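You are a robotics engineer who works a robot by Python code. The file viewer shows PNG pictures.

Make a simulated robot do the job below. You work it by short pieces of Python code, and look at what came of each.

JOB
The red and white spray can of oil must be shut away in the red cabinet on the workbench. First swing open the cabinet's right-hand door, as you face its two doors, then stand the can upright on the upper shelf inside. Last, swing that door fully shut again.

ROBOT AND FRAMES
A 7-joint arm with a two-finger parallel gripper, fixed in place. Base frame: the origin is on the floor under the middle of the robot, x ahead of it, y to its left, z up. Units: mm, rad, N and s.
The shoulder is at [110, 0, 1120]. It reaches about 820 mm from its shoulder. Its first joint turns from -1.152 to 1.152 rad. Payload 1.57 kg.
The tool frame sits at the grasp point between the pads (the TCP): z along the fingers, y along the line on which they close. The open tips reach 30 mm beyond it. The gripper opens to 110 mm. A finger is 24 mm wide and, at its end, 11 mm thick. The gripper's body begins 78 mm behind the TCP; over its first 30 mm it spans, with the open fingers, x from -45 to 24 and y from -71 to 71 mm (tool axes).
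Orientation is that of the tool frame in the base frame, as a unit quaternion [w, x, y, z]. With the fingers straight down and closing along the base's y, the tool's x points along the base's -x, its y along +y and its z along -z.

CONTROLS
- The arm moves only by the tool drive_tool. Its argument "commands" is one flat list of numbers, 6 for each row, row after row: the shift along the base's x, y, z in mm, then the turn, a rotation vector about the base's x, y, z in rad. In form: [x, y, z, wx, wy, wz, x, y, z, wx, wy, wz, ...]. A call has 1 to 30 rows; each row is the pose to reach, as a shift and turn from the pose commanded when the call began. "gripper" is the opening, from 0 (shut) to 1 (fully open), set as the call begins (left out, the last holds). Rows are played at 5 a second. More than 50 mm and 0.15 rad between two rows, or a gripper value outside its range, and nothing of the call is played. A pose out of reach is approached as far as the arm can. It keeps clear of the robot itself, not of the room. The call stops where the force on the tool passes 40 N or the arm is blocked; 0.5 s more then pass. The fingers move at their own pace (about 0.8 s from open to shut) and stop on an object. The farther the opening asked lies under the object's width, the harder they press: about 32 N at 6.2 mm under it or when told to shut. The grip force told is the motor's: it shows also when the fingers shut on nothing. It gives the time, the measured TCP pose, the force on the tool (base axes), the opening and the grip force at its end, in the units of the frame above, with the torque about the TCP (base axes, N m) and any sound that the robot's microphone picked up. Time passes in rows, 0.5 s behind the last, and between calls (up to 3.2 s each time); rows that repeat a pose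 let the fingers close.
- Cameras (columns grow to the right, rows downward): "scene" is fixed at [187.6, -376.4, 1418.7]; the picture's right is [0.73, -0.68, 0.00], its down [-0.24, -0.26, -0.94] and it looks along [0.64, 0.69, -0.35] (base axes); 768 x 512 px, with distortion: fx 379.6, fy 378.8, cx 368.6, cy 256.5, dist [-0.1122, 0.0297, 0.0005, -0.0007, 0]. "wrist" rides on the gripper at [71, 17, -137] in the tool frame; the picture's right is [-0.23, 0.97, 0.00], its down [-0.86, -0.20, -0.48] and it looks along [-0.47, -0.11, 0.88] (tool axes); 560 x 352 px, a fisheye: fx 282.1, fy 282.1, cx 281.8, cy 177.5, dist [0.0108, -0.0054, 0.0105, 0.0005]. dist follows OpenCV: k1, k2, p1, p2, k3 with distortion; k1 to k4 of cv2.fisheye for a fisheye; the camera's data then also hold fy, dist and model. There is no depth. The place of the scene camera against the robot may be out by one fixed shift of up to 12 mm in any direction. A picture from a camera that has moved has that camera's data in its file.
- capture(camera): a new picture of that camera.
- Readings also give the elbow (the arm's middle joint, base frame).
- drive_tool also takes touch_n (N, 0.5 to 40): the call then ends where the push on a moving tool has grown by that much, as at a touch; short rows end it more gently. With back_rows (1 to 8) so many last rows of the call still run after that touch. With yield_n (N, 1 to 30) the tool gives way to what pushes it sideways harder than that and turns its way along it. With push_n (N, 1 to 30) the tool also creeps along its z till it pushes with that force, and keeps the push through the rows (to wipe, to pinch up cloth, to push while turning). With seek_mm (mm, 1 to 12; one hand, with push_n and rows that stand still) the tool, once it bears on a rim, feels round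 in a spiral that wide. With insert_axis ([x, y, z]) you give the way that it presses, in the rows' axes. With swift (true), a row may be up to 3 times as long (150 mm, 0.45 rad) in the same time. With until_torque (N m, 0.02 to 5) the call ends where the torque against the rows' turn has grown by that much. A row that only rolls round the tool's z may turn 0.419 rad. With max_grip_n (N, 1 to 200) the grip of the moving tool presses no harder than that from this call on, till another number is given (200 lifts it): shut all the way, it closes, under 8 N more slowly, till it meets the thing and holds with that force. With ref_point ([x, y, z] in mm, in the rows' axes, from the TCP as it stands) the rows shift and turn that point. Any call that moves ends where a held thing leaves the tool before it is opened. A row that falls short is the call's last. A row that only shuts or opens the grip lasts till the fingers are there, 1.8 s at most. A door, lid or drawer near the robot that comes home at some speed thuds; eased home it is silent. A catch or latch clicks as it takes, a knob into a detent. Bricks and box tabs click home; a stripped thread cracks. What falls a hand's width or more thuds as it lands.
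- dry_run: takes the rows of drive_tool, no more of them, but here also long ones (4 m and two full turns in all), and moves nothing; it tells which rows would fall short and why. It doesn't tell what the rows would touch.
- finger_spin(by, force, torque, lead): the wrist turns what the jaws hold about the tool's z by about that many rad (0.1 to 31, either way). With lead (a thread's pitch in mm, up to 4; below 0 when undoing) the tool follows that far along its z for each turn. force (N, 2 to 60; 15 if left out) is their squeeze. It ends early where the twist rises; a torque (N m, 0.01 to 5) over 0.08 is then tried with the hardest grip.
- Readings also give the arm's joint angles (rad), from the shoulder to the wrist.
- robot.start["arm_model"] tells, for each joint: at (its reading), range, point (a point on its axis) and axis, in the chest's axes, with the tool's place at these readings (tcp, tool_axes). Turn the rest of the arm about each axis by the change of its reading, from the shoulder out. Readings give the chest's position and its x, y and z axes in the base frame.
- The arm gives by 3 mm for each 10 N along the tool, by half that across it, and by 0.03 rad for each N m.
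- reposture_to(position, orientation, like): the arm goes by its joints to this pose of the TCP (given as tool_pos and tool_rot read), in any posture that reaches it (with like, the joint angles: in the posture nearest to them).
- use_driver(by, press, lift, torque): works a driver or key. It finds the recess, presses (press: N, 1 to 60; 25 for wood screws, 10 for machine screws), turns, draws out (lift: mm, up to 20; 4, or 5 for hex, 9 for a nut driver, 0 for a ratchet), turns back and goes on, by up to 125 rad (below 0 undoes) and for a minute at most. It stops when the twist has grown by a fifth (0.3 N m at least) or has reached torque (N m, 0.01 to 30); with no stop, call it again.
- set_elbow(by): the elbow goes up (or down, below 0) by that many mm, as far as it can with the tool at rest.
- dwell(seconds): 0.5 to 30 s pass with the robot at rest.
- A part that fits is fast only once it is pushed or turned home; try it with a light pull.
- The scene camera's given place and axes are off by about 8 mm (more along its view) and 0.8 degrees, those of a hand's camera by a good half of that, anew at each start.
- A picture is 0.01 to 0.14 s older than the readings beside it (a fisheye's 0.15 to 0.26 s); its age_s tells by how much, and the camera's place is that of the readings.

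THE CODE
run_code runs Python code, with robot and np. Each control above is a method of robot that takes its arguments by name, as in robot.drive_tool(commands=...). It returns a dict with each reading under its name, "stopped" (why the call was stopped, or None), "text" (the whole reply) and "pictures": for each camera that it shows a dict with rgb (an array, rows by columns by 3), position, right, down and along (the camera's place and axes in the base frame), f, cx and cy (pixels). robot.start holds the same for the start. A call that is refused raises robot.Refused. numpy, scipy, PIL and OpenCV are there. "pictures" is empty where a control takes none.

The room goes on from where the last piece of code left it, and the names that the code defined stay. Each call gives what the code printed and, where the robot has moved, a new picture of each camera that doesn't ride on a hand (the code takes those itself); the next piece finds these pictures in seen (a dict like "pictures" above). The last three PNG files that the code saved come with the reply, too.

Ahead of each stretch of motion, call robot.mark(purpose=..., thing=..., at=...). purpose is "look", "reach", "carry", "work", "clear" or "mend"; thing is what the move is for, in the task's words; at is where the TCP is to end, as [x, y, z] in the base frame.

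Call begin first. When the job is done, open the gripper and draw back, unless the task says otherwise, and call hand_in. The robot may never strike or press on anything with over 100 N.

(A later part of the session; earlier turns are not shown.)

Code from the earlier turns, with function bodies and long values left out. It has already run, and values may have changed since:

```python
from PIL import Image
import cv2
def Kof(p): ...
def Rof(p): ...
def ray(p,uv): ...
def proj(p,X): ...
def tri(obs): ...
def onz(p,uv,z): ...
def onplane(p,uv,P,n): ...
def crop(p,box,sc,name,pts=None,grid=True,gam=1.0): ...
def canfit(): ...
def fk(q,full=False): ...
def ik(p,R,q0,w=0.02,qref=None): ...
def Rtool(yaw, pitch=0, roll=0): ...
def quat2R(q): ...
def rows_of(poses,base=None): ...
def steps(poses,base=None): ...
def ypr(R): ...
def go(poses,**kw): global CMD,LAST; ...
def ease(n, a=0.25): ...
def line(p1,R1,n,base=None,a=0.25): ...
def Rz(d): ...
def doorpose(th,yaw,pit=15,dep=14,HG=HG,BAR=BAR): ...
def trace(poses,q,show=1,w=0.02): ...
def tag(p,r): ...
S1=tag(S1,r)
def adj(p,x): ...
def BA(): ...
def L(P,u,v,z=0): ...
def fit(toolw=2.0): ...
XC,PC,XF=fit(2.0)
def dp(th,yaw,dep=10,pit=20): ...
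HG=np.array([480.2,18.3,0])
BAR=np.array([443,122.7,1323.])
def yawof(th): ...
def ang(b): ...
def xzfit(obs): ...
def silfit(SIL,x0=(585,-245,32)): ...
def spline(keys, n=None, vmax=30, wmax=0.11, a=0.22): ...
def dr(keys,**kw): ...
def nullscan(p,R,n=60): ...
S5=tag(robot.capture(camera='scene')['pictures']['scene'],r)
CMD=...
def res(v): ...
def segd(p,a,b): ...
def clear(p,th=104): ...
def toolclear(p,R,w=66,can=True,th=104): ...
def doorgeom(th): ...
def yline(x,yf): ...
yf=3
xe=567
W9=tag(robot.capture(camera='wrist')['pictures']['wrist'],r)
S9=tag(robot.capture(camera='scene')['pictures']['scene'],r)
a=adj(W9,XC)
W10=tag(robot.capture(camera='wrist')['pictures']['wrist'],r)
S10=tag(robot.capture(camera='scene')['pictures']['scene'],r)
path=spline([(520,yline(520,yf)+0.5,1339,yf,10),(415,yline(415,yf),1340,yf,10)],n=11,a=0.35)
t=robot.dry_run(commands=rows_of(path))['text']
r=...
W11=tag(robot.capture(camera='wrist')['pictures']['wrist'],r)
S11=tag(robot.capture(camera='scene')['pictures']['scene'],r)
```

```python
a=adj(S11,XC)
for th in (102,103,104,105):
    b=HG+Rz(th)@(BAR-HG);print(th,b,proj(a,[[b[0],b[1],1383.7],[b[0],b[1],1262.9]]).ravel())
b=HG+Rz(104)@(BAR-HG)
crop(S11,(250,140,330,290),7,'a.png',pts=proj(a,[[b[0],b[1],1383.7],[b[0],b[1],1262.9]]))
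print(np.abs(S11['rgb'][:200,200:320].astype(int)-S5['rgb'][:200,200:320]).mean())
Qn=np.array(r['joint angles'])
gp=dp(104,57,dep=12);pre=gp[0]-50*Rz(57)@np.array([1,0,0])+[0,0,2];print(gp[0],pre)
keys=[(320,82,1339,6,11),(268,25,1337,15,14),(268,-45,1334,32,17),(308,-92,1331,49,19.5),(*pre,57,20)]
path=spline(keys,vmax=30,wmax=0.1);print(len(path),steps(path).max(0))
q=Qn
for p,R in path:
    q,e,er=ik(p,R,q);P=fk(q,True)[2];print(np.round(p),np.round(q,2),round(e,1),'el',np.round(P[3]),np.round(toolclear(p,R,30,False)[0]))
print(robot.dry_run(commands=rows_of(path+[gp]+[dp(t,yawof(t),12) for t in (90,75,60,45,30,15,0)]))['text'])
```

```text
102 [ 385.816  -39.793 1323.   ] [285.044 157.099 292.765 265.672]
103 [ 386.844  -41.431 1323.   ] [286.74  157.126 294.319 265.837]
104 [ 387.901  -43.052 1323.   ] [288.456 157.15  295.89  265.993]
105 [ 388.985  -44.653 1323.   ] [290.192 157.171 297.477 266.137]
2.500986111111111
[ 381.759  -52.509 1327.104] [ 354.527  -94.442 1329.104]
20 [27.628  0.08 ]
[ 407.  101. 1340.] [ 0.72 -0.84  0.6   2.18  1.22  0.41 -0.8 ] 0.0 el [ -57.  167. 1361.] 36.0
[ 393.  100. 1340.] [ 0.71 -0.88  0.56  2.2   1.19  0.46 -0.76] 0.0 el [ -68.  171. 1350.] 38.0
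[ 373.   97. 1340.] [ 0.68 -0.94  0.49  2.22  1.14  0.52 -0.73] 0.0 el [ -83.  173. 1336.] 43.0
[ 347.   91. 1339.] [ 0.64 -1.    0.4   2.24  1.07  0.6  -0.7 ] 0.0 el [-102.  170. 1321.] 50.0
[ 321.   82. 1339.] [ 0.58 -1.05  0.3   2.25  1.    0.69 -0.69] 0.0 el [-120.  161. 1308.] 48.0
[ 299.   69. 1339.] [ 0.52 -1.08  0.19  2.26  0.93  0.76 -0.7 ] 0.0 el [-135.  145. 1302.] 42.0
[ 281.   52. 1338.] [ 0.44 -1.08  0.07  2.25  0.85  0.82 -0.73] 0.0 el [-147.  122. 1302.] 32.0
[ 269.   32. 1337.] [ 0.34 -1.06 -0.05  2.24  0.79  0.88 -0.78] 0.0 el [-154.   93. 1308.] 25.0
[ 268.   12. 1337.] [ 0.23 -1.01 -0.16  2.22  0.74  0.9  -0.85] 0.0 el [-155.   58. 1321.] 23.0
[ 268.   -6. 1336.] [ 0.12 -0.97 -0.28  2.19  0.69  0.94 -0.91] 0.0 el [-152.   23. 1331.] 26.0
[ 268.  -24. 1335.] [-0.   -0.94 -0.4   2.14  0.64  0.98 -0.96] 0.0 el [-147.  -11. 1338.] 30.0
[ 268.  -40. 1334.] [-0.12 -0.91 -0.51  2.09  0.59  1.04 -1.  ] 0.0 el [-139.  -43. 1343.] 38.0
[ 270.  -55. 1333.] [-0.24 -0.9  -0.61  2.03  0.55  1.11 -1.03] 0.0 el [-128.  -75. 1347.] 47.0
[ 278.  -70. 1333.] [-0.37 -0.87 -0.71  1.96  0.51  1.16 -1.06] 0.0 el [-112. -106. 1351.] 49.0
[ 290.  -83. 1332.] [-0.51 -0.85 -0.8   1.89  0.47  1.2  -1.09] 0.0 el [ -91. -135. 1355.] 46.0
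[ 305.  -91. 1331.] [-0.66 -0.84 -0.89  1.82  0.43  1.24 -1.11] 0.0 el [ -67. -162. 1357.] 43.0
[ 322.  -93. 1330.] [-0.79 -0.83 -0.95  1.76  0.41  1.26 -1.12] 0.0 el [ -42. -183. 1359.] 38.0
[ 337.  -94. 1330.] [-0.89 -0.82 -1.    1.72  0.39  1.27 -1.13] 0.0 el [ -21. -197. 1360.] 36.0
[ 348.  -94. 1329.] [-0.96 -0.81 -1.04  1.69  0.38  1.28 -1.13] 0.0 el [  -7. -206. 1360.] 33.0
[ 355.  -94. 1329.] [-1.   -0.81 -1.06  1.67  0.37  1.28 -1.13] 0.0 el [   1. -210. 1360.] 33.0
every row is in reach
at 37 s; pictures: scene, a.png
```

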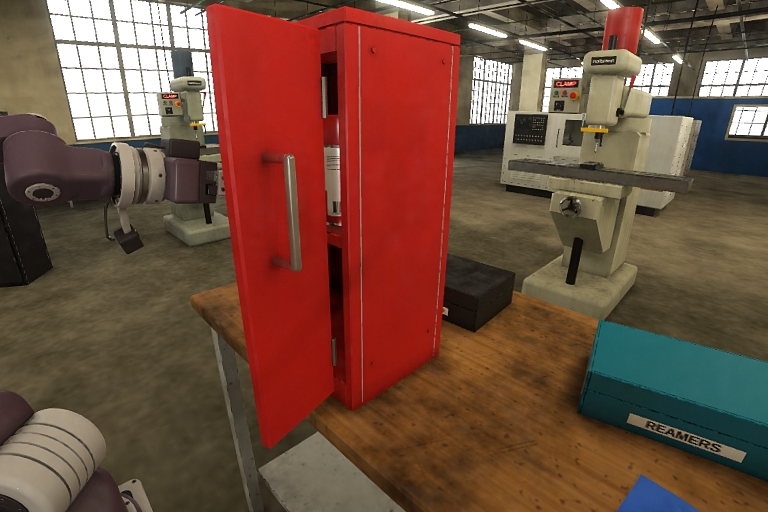

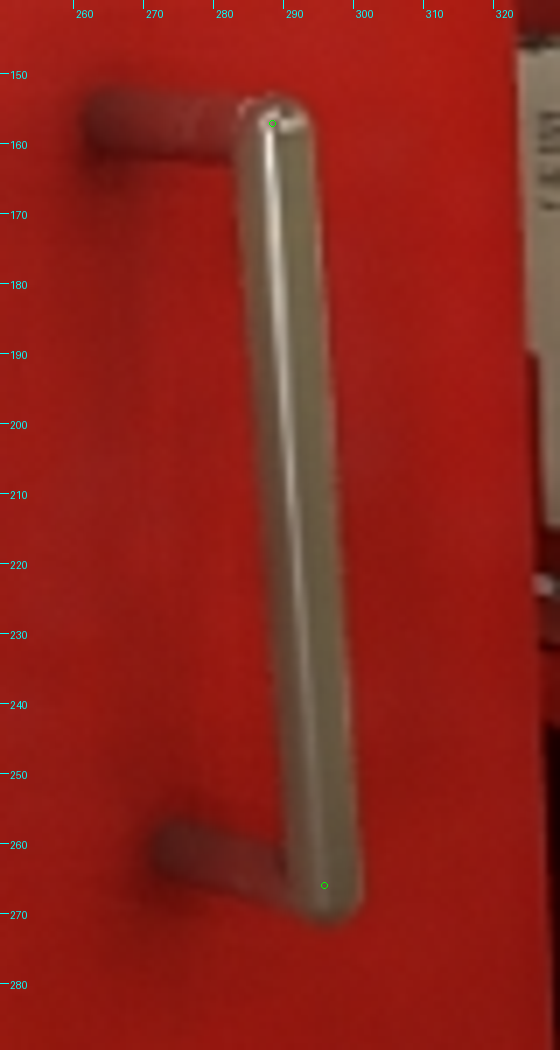

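```python
keys=[(318,84,1339,6,11),(262,27,1337,15,14),(264,-45,1334,32,17),(306,-92,1331,49,19.5),(*pre,57,20)]
path=spline(keys,vmax=30,wmax=0.1)
robot.mark(purpose='reach',thing="cabinet's right-hand door handle",at=[float(x) for x in gp[0]])
r=go(path,gripper=0.27)
W12=tag(robot.capture(camera='wrist')['pictures']['wrist'],r)
b=HG+Rz(104)@(BAR-HG)
crop(W12,(0,0,560,352),2,'a.png',pts=proj(adj(W12,XC),[[b[0],b[1],z] for z in (1263,1300,1340,1383)]))
err=np.linalg.norm(np.array(r['tool_pos'])-pre)
if not r['stopped'] and err<4:
    r=go(line(*gp,5))
    if not r['stopped']: r=go([gp],gripper=0.0)
W13=tag(robot.capture(camera='wrist')['pictures']['wrist'],r)
crop(W13,(0,0,560,352),2,'b.png')
```

```text
clock: 41.9
tool_pos: [356.5, -94.1, 1329.8]
tool_rot: [0.504, -0.391, 0.721, 0.273]
force: [-0.3, -0.1, 1.1]
ft_torque: [-0.02, -0.03, 0.0]
width: 30.1
grasp_force: 0.1
joint angles: [-1.004, -0.815, -1.054, 1.667, 0.36, 1.278, -1.121]
elbow: [3.6, -211.7, 1358.9]
joints allow a turn about the tool's z of: [4.712, -2.094]
chest position: [109.5, -0.0, 1119.2]
chest axes: [[1.0, 0.0, 0.0], [0.0, 1.0, 0.0], [0.0, 0.0, 1.0]]
stopped: None ypr [56.914 20.105 -0.028]
clock: 43.1
tool_pos: [382.0, -53.3, 1327.7]
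tool_rot: [0.503, -0.391, 0.721, 0.272]
force: [-0.5, -1.1, -0.1]
ft_torque: [-0.02, 0.01, -0.01]
width: 30.1
grasp_force: 0.1
joint angles: [-1.009, -0.702, -1.068, 1.745, 0.483, 1.161, -1.203]
elbow: [22.6, -187.0, 1381.6]
joints allow a turn about the tool's z of: [4.712, -1.92]
chest position: [109.5, -0.0, 1119.2]
chest axes: [[1.0, 0.0, 0.0], [0.0, 1.0, 0.0], [0.0, 0.0, 1.0]]
stopped: None ypr [56.874 20.232 -0.069]
clock: 43.9
tool_pos: [381.9, -53.5, 1327.7]
tool_rot: [0.504, -0.39, 0.721, 0.273]
force: [-0.5, -0.7, 0.2]
mean force: [0.01, -0.32, 0.09]
ft_torque: [0.06, 0.0, 0.0]
width: 11.7
grasp_force: 32.0
joint angles: [-1.009, -0.702, -1.068, 1.745, 0.483, 1.161, -1.201]
elbow: [21.2, -192.6, 1381.4]
joints allow a turn about the tool's z of: [4.712, -1.92]
chest position: [109.5, -0.0, 1119.2]
chest axes: [[1.0, 0.0, 0.0], [0.0, 1.0, 0.0], [0.0, 0.0, 1.0]]
stopped: None ypr [56.853 20.074  0.033]
at 44 s; pictures: scene, a.png, b.png
```

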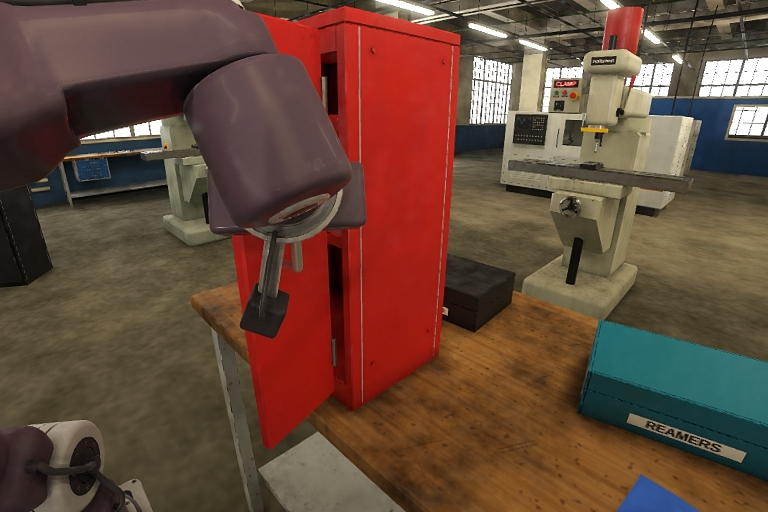

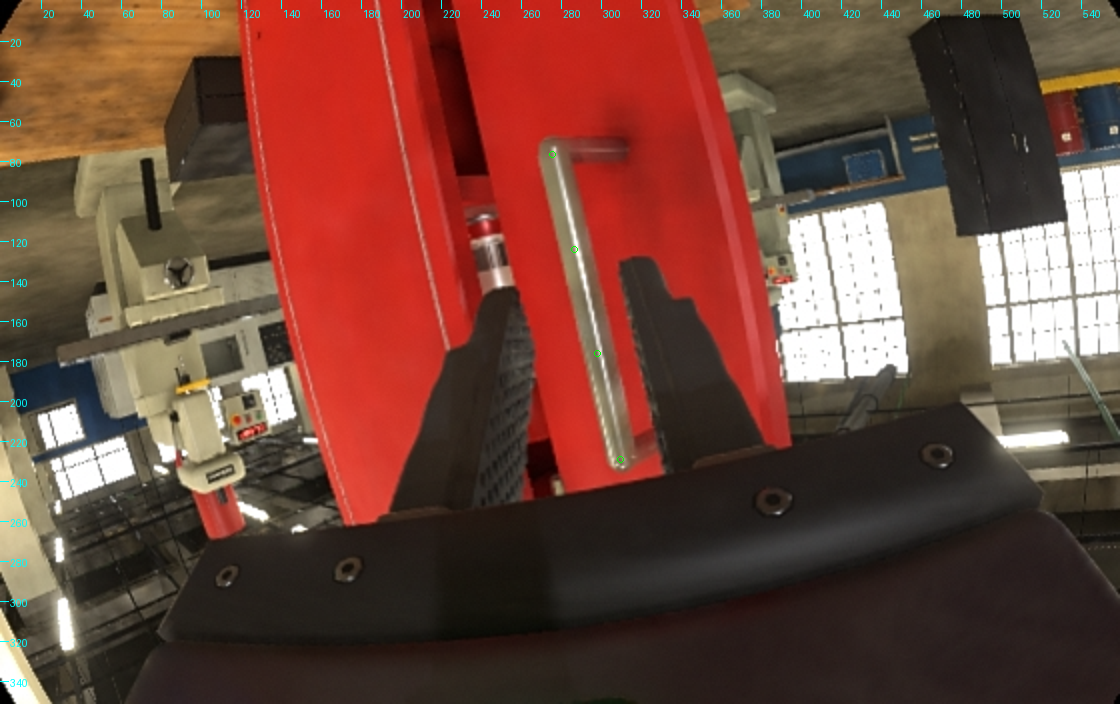

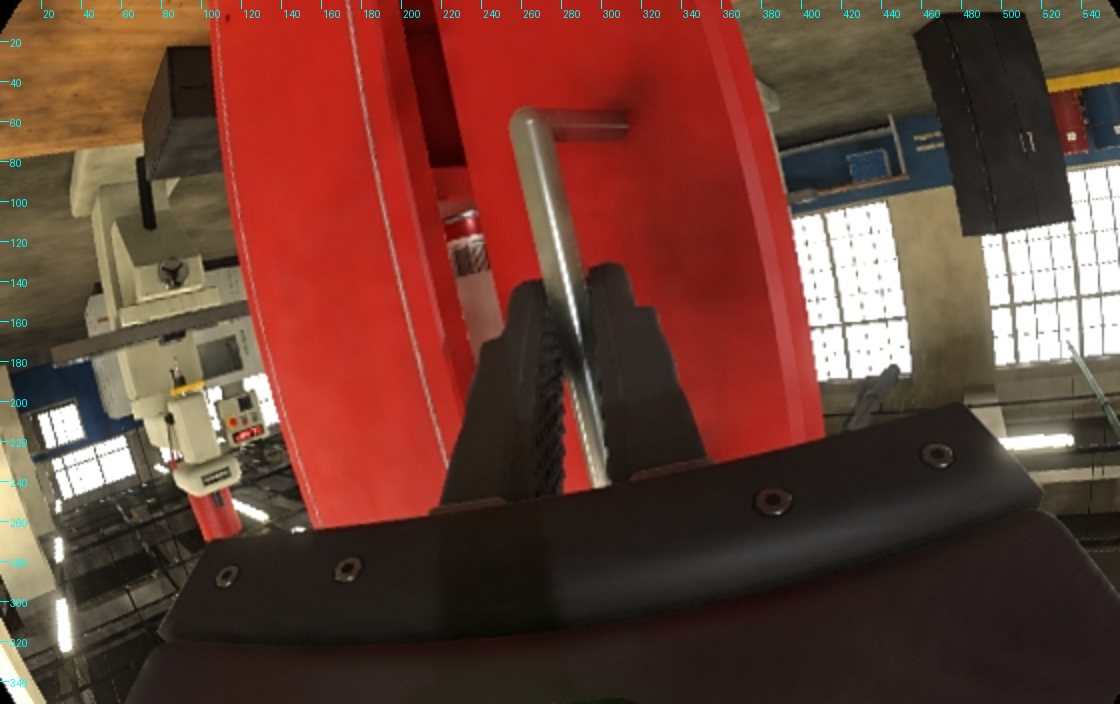

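```python
ths=104-(104-5)*ease(20,0.28)
path=[dp(t,t*57/104,12) for t in ths]
robot.mark(purpose='work',thing="cabinet's right-hand door",at=[float(x) for x in dp(0,0,12)[0]])
r=go(path)
if not r['stopped']:
    r=go([dp(t,max(t,0)*57/104,12) for t in (3.5,2,1,0,-0.8,-1.6,-2.4,-3.2)],touch_n=9)
W14=tag(robot.capture(camera='wrist')['pictures']['wrist'],r)
S14=tag(robot.capture(camera='scene')['pictures']['scene'],r)
print(ang(W14['tp']+12*W14['tR'][:,2]))
crop(W14,(0,0,560,352),2,'a.png')
crop(S14,(210,20,370,400),3,'b.png',gam=0.8)
```

```text
clock: 48.3
tool_pos: [424.9, 119.6, 1326.8]
tool_rot: [0.573, -0.018, 0.819, 0.012]
force: [0.3, 2.1, -0.4]
ft_torque: [0.15, 0.1, 0.03]
width: 11.6
grasp_force: 32.1
joint angles: [0.73, -0.75, 0.775, 2.079, 0.754, 0.435, -0.271]
elbow: [-39.2, 155.6, 1379.1]
joints allow a turn about the tool's z of: [3.665, -4.712]
chest position: [109.5, -0.0, 1119.2]
chest axes: [[1.0, 0.0, 0.0], [0.0, 1.0, 0.0], [0.0, 0.0, 1.0]]
stopped: None ypr [ 2.459 20.045 -0.059]
clock: 49.7
tool_pos: [433.8, 123.5, 1325.4]
tool_rot: [0.574, 0.002, 0.819, -0.002]
force: [5.0, -0.3, 0.0]
ft_torque: [0.03, -0.2, 0.0]
width: 11.6
grasp_force: 32.4
joint angles: [0.822, -0.777, 0.843, 2.047, 0.754, 0.443, -0.213]
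elbow: [-26.3, 177.8, 1368.9]
joints allow a turn about the tool's z of: [3.491, -4.712]
chest position: [109.6, -0.0, 1119.2]
chest axes: [[1.0, 0.0, -0.0001], [0.0, 1.0, 0.0], [0.0001, 0.0, 1.0]]
heard: click
stopped in row 5: the force on the tool changed by as much as was asked; the commanded pose now lies on the row's line, as far along as the tool got
stopped: stopped in row 5: the force on the tool changed by as much as was asked; the commanded pose now lies on the row's line, as far along as the tool got ypr [-0.34 19.95 -0.06]
(np.float64(-1.1399097714760675), np.float64(110.84410805847838), np.float64(110.82959893458064))
at 50 s; pictures: scene, a.png, b.png
```

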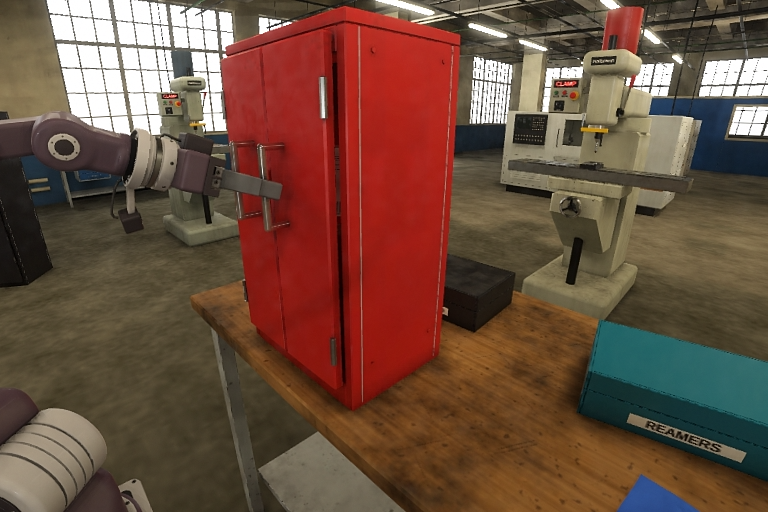

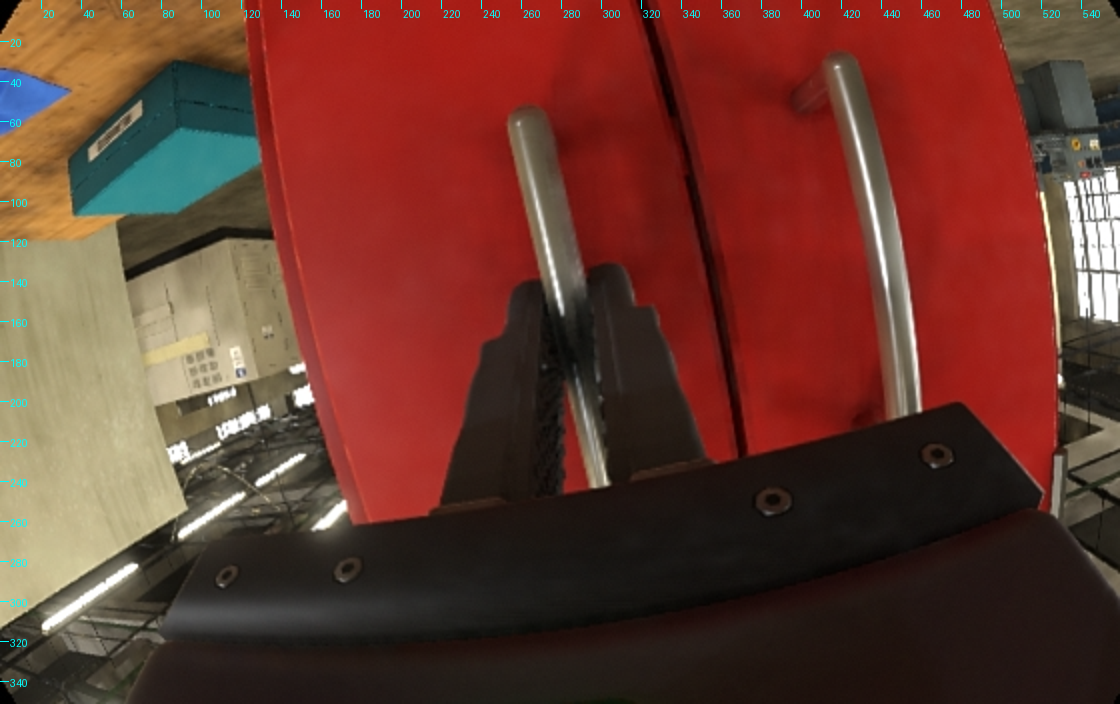

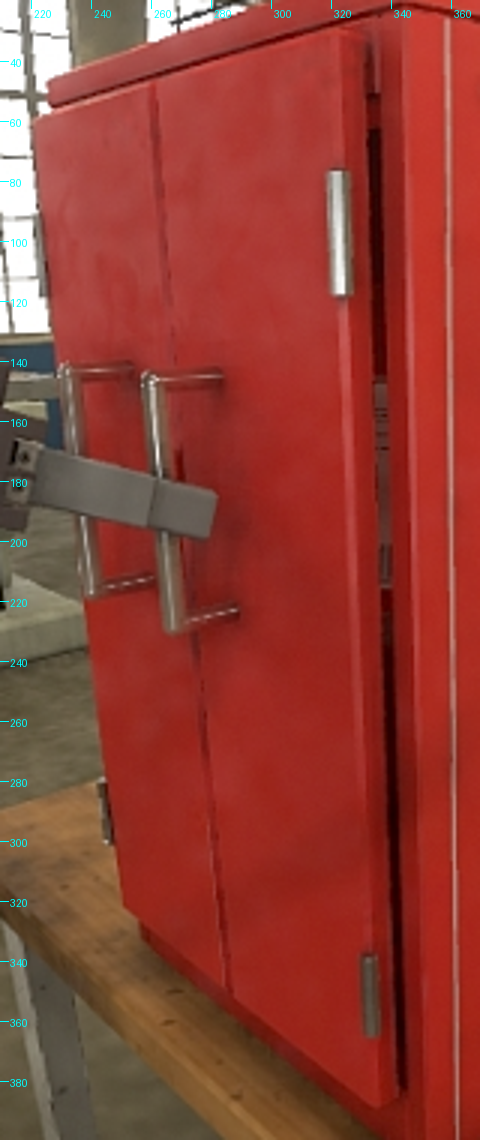

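```python
end=np.array([345,115,1350.])
robot.mark(purpose='clear',thing="cabinet's right-hand door handle",at=[float(x) for x in end])
r=go([tuple(CMD)],gripper=0.4)
r=go(line(end,Rtool(0,20),7),gripper=1.0)
W15=tag(robot.capture(camera='wrist')['pictures']['wrist'],r)
S15=tag(robot.capture(camera='scene')['pictures']['scene'],r)
crop(W15,(0,0,560,352),2,'a.png')
A=Image.fromarray(S1['rgb']).crop((215,20,365,410)).resize((450,1170),Image.BICUBIC);B=Image.fromarray(S15['rgb']).crop((215,20,365,410)).resize((450,1170),Image.BICUBIC)
im=Image.new('RGB',(900,1170));im.paste(A,(0,0));im.paste(B,(450,0));im.save('b.png')
for nm,(x0,y0,x1,y1) in dict(handle_top=(254,136,290,158),handle_bot=(258,212,295,236),reamers=(570,315,700,440),box=(450,250,520,335)).items():
    g=lambda S_:cv2.cvtColor(S_['rgb'][y0:y1,x0:x1],cv2.COLOR_RGB2GRAY).astype(np.float32)
    w=np.eye(2,3,dtype=np.float32);cc,w=cv2.findTransformECC(g(S1),g(S15),w,cv2.MOTION_TRANSLATION);print(nm,round(cc,3),w[:,2])
```

```text
clock: 50.9
tool_pos: [434.1, 123.6, 1325.4]
tool_rot: [0.574, 0.002, 0.819, -0.002]
force: [-0.3, 0.7, 0.9]
mean force: [0.38, 0.1, 0.11]
ft_torque: [0.0, 0.01, -0.01]
width: 44.3
grasp_force: 0.1
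joint angles: [0.824, -0.777, 0.845, 2.047, 0.754, 0.443, -0.213]
elbow: [-27.1, 175.5, 1370.9]
joints allow a turn about the tool's z of: [3.491, -4.712]
chest position: [109.5, -0.0, 1119.2]
chest axes: [[1.0, 0.0, 0.0], [0.0, 1.0, 0.0], [0.0, 0.0, 1.0]]
stopped: None ypr [-0.34 19.95 -0.06]
clock: 52.6
tool_pos: [341.8, 113.8, 1353.0]
tool_rot: [0.573, -0.001, 0.819, -0.002]
force: [-1.1, -0.4, -0.4]
ft_torque: [0.01, -0.02, -0.01]
width: 109.9
grasp_force: 0.1
joint angles: [0.632, -0.977, 0.562, 2.044, 0.628, 0.733, -0.136]
elbow: [-94.7, 170.2, 1327.6]
joints allow a turn about the tool's z of: [3.491, -4.538]
chest position: [109.5, -0.0, 1119.2]
chest axes: [[1.0, 0.0, 0.0], [0.0, 1.0, 0.0], [0.0, 0.0, 1.0]]
stopped: None ypr [-0.13  20.044 -0.27 ]
handle_top 0.986 [-0.179  0.113]
handle_bot 0.991 [ 0.024 -0.036]
reamers 0.999 [-0.04 -0.04]
box 0.997 [ 0.056 -0.072]
at 53 s; pictures: scene, a.png, b.png
```

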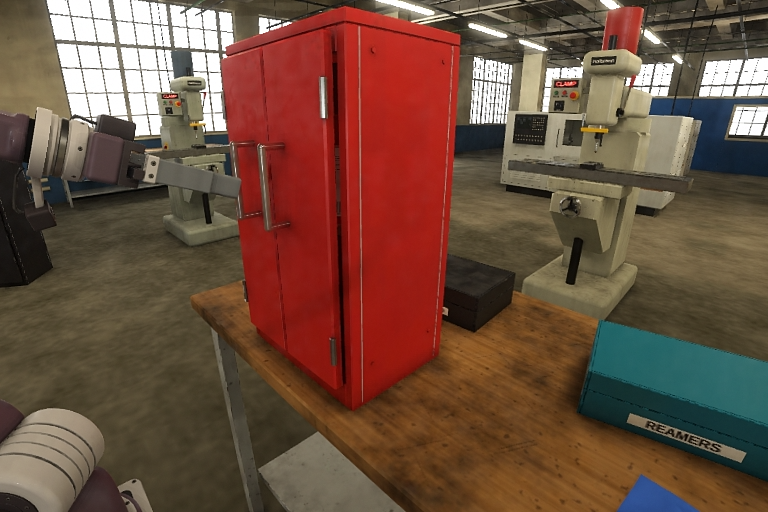

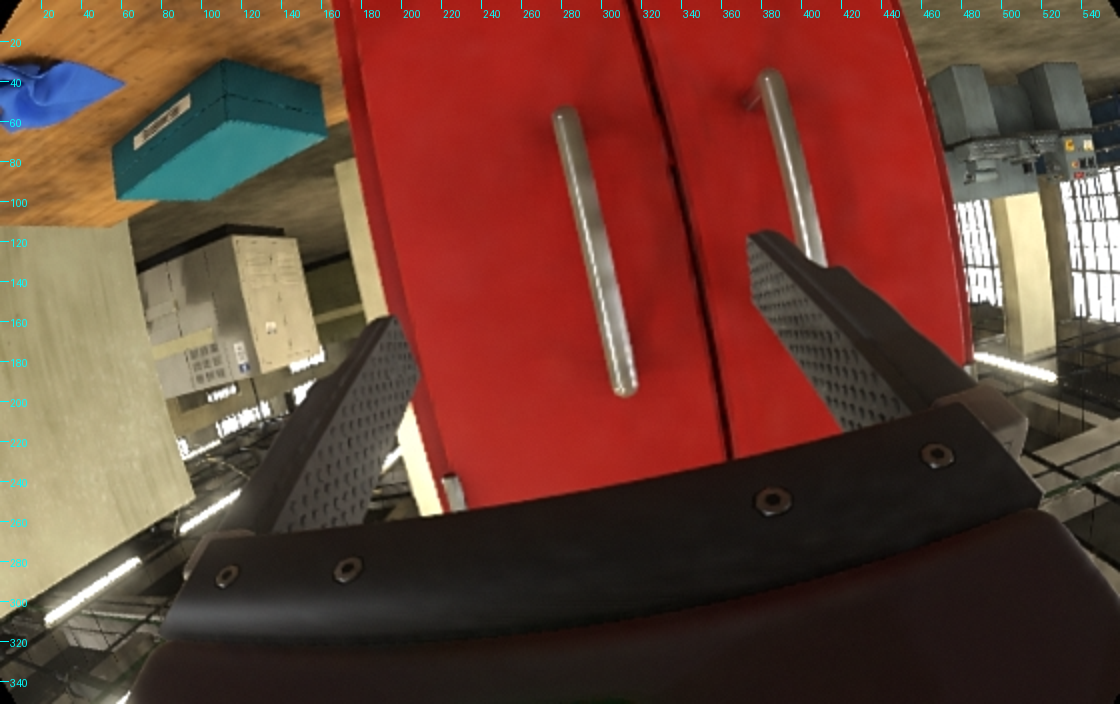

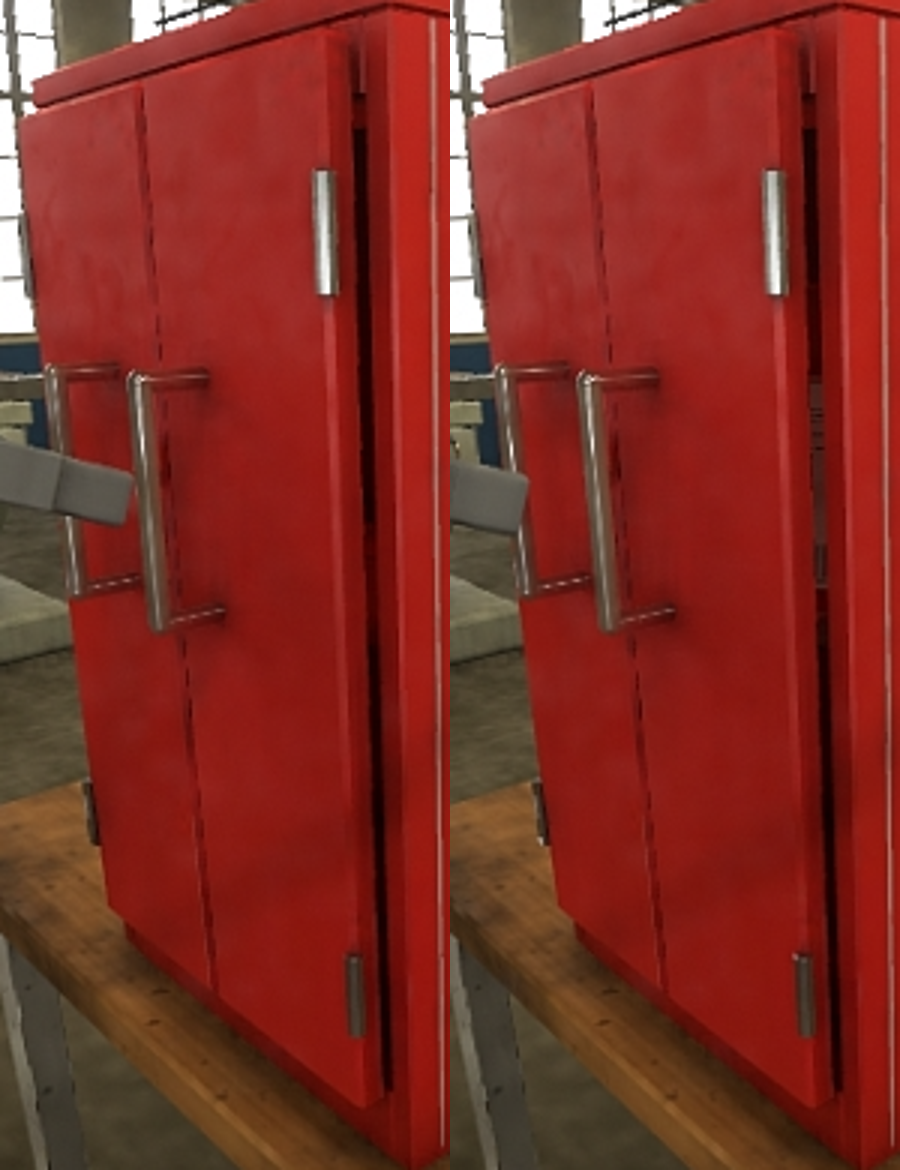

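Request:
hand_in()

```text
Handed in.
```

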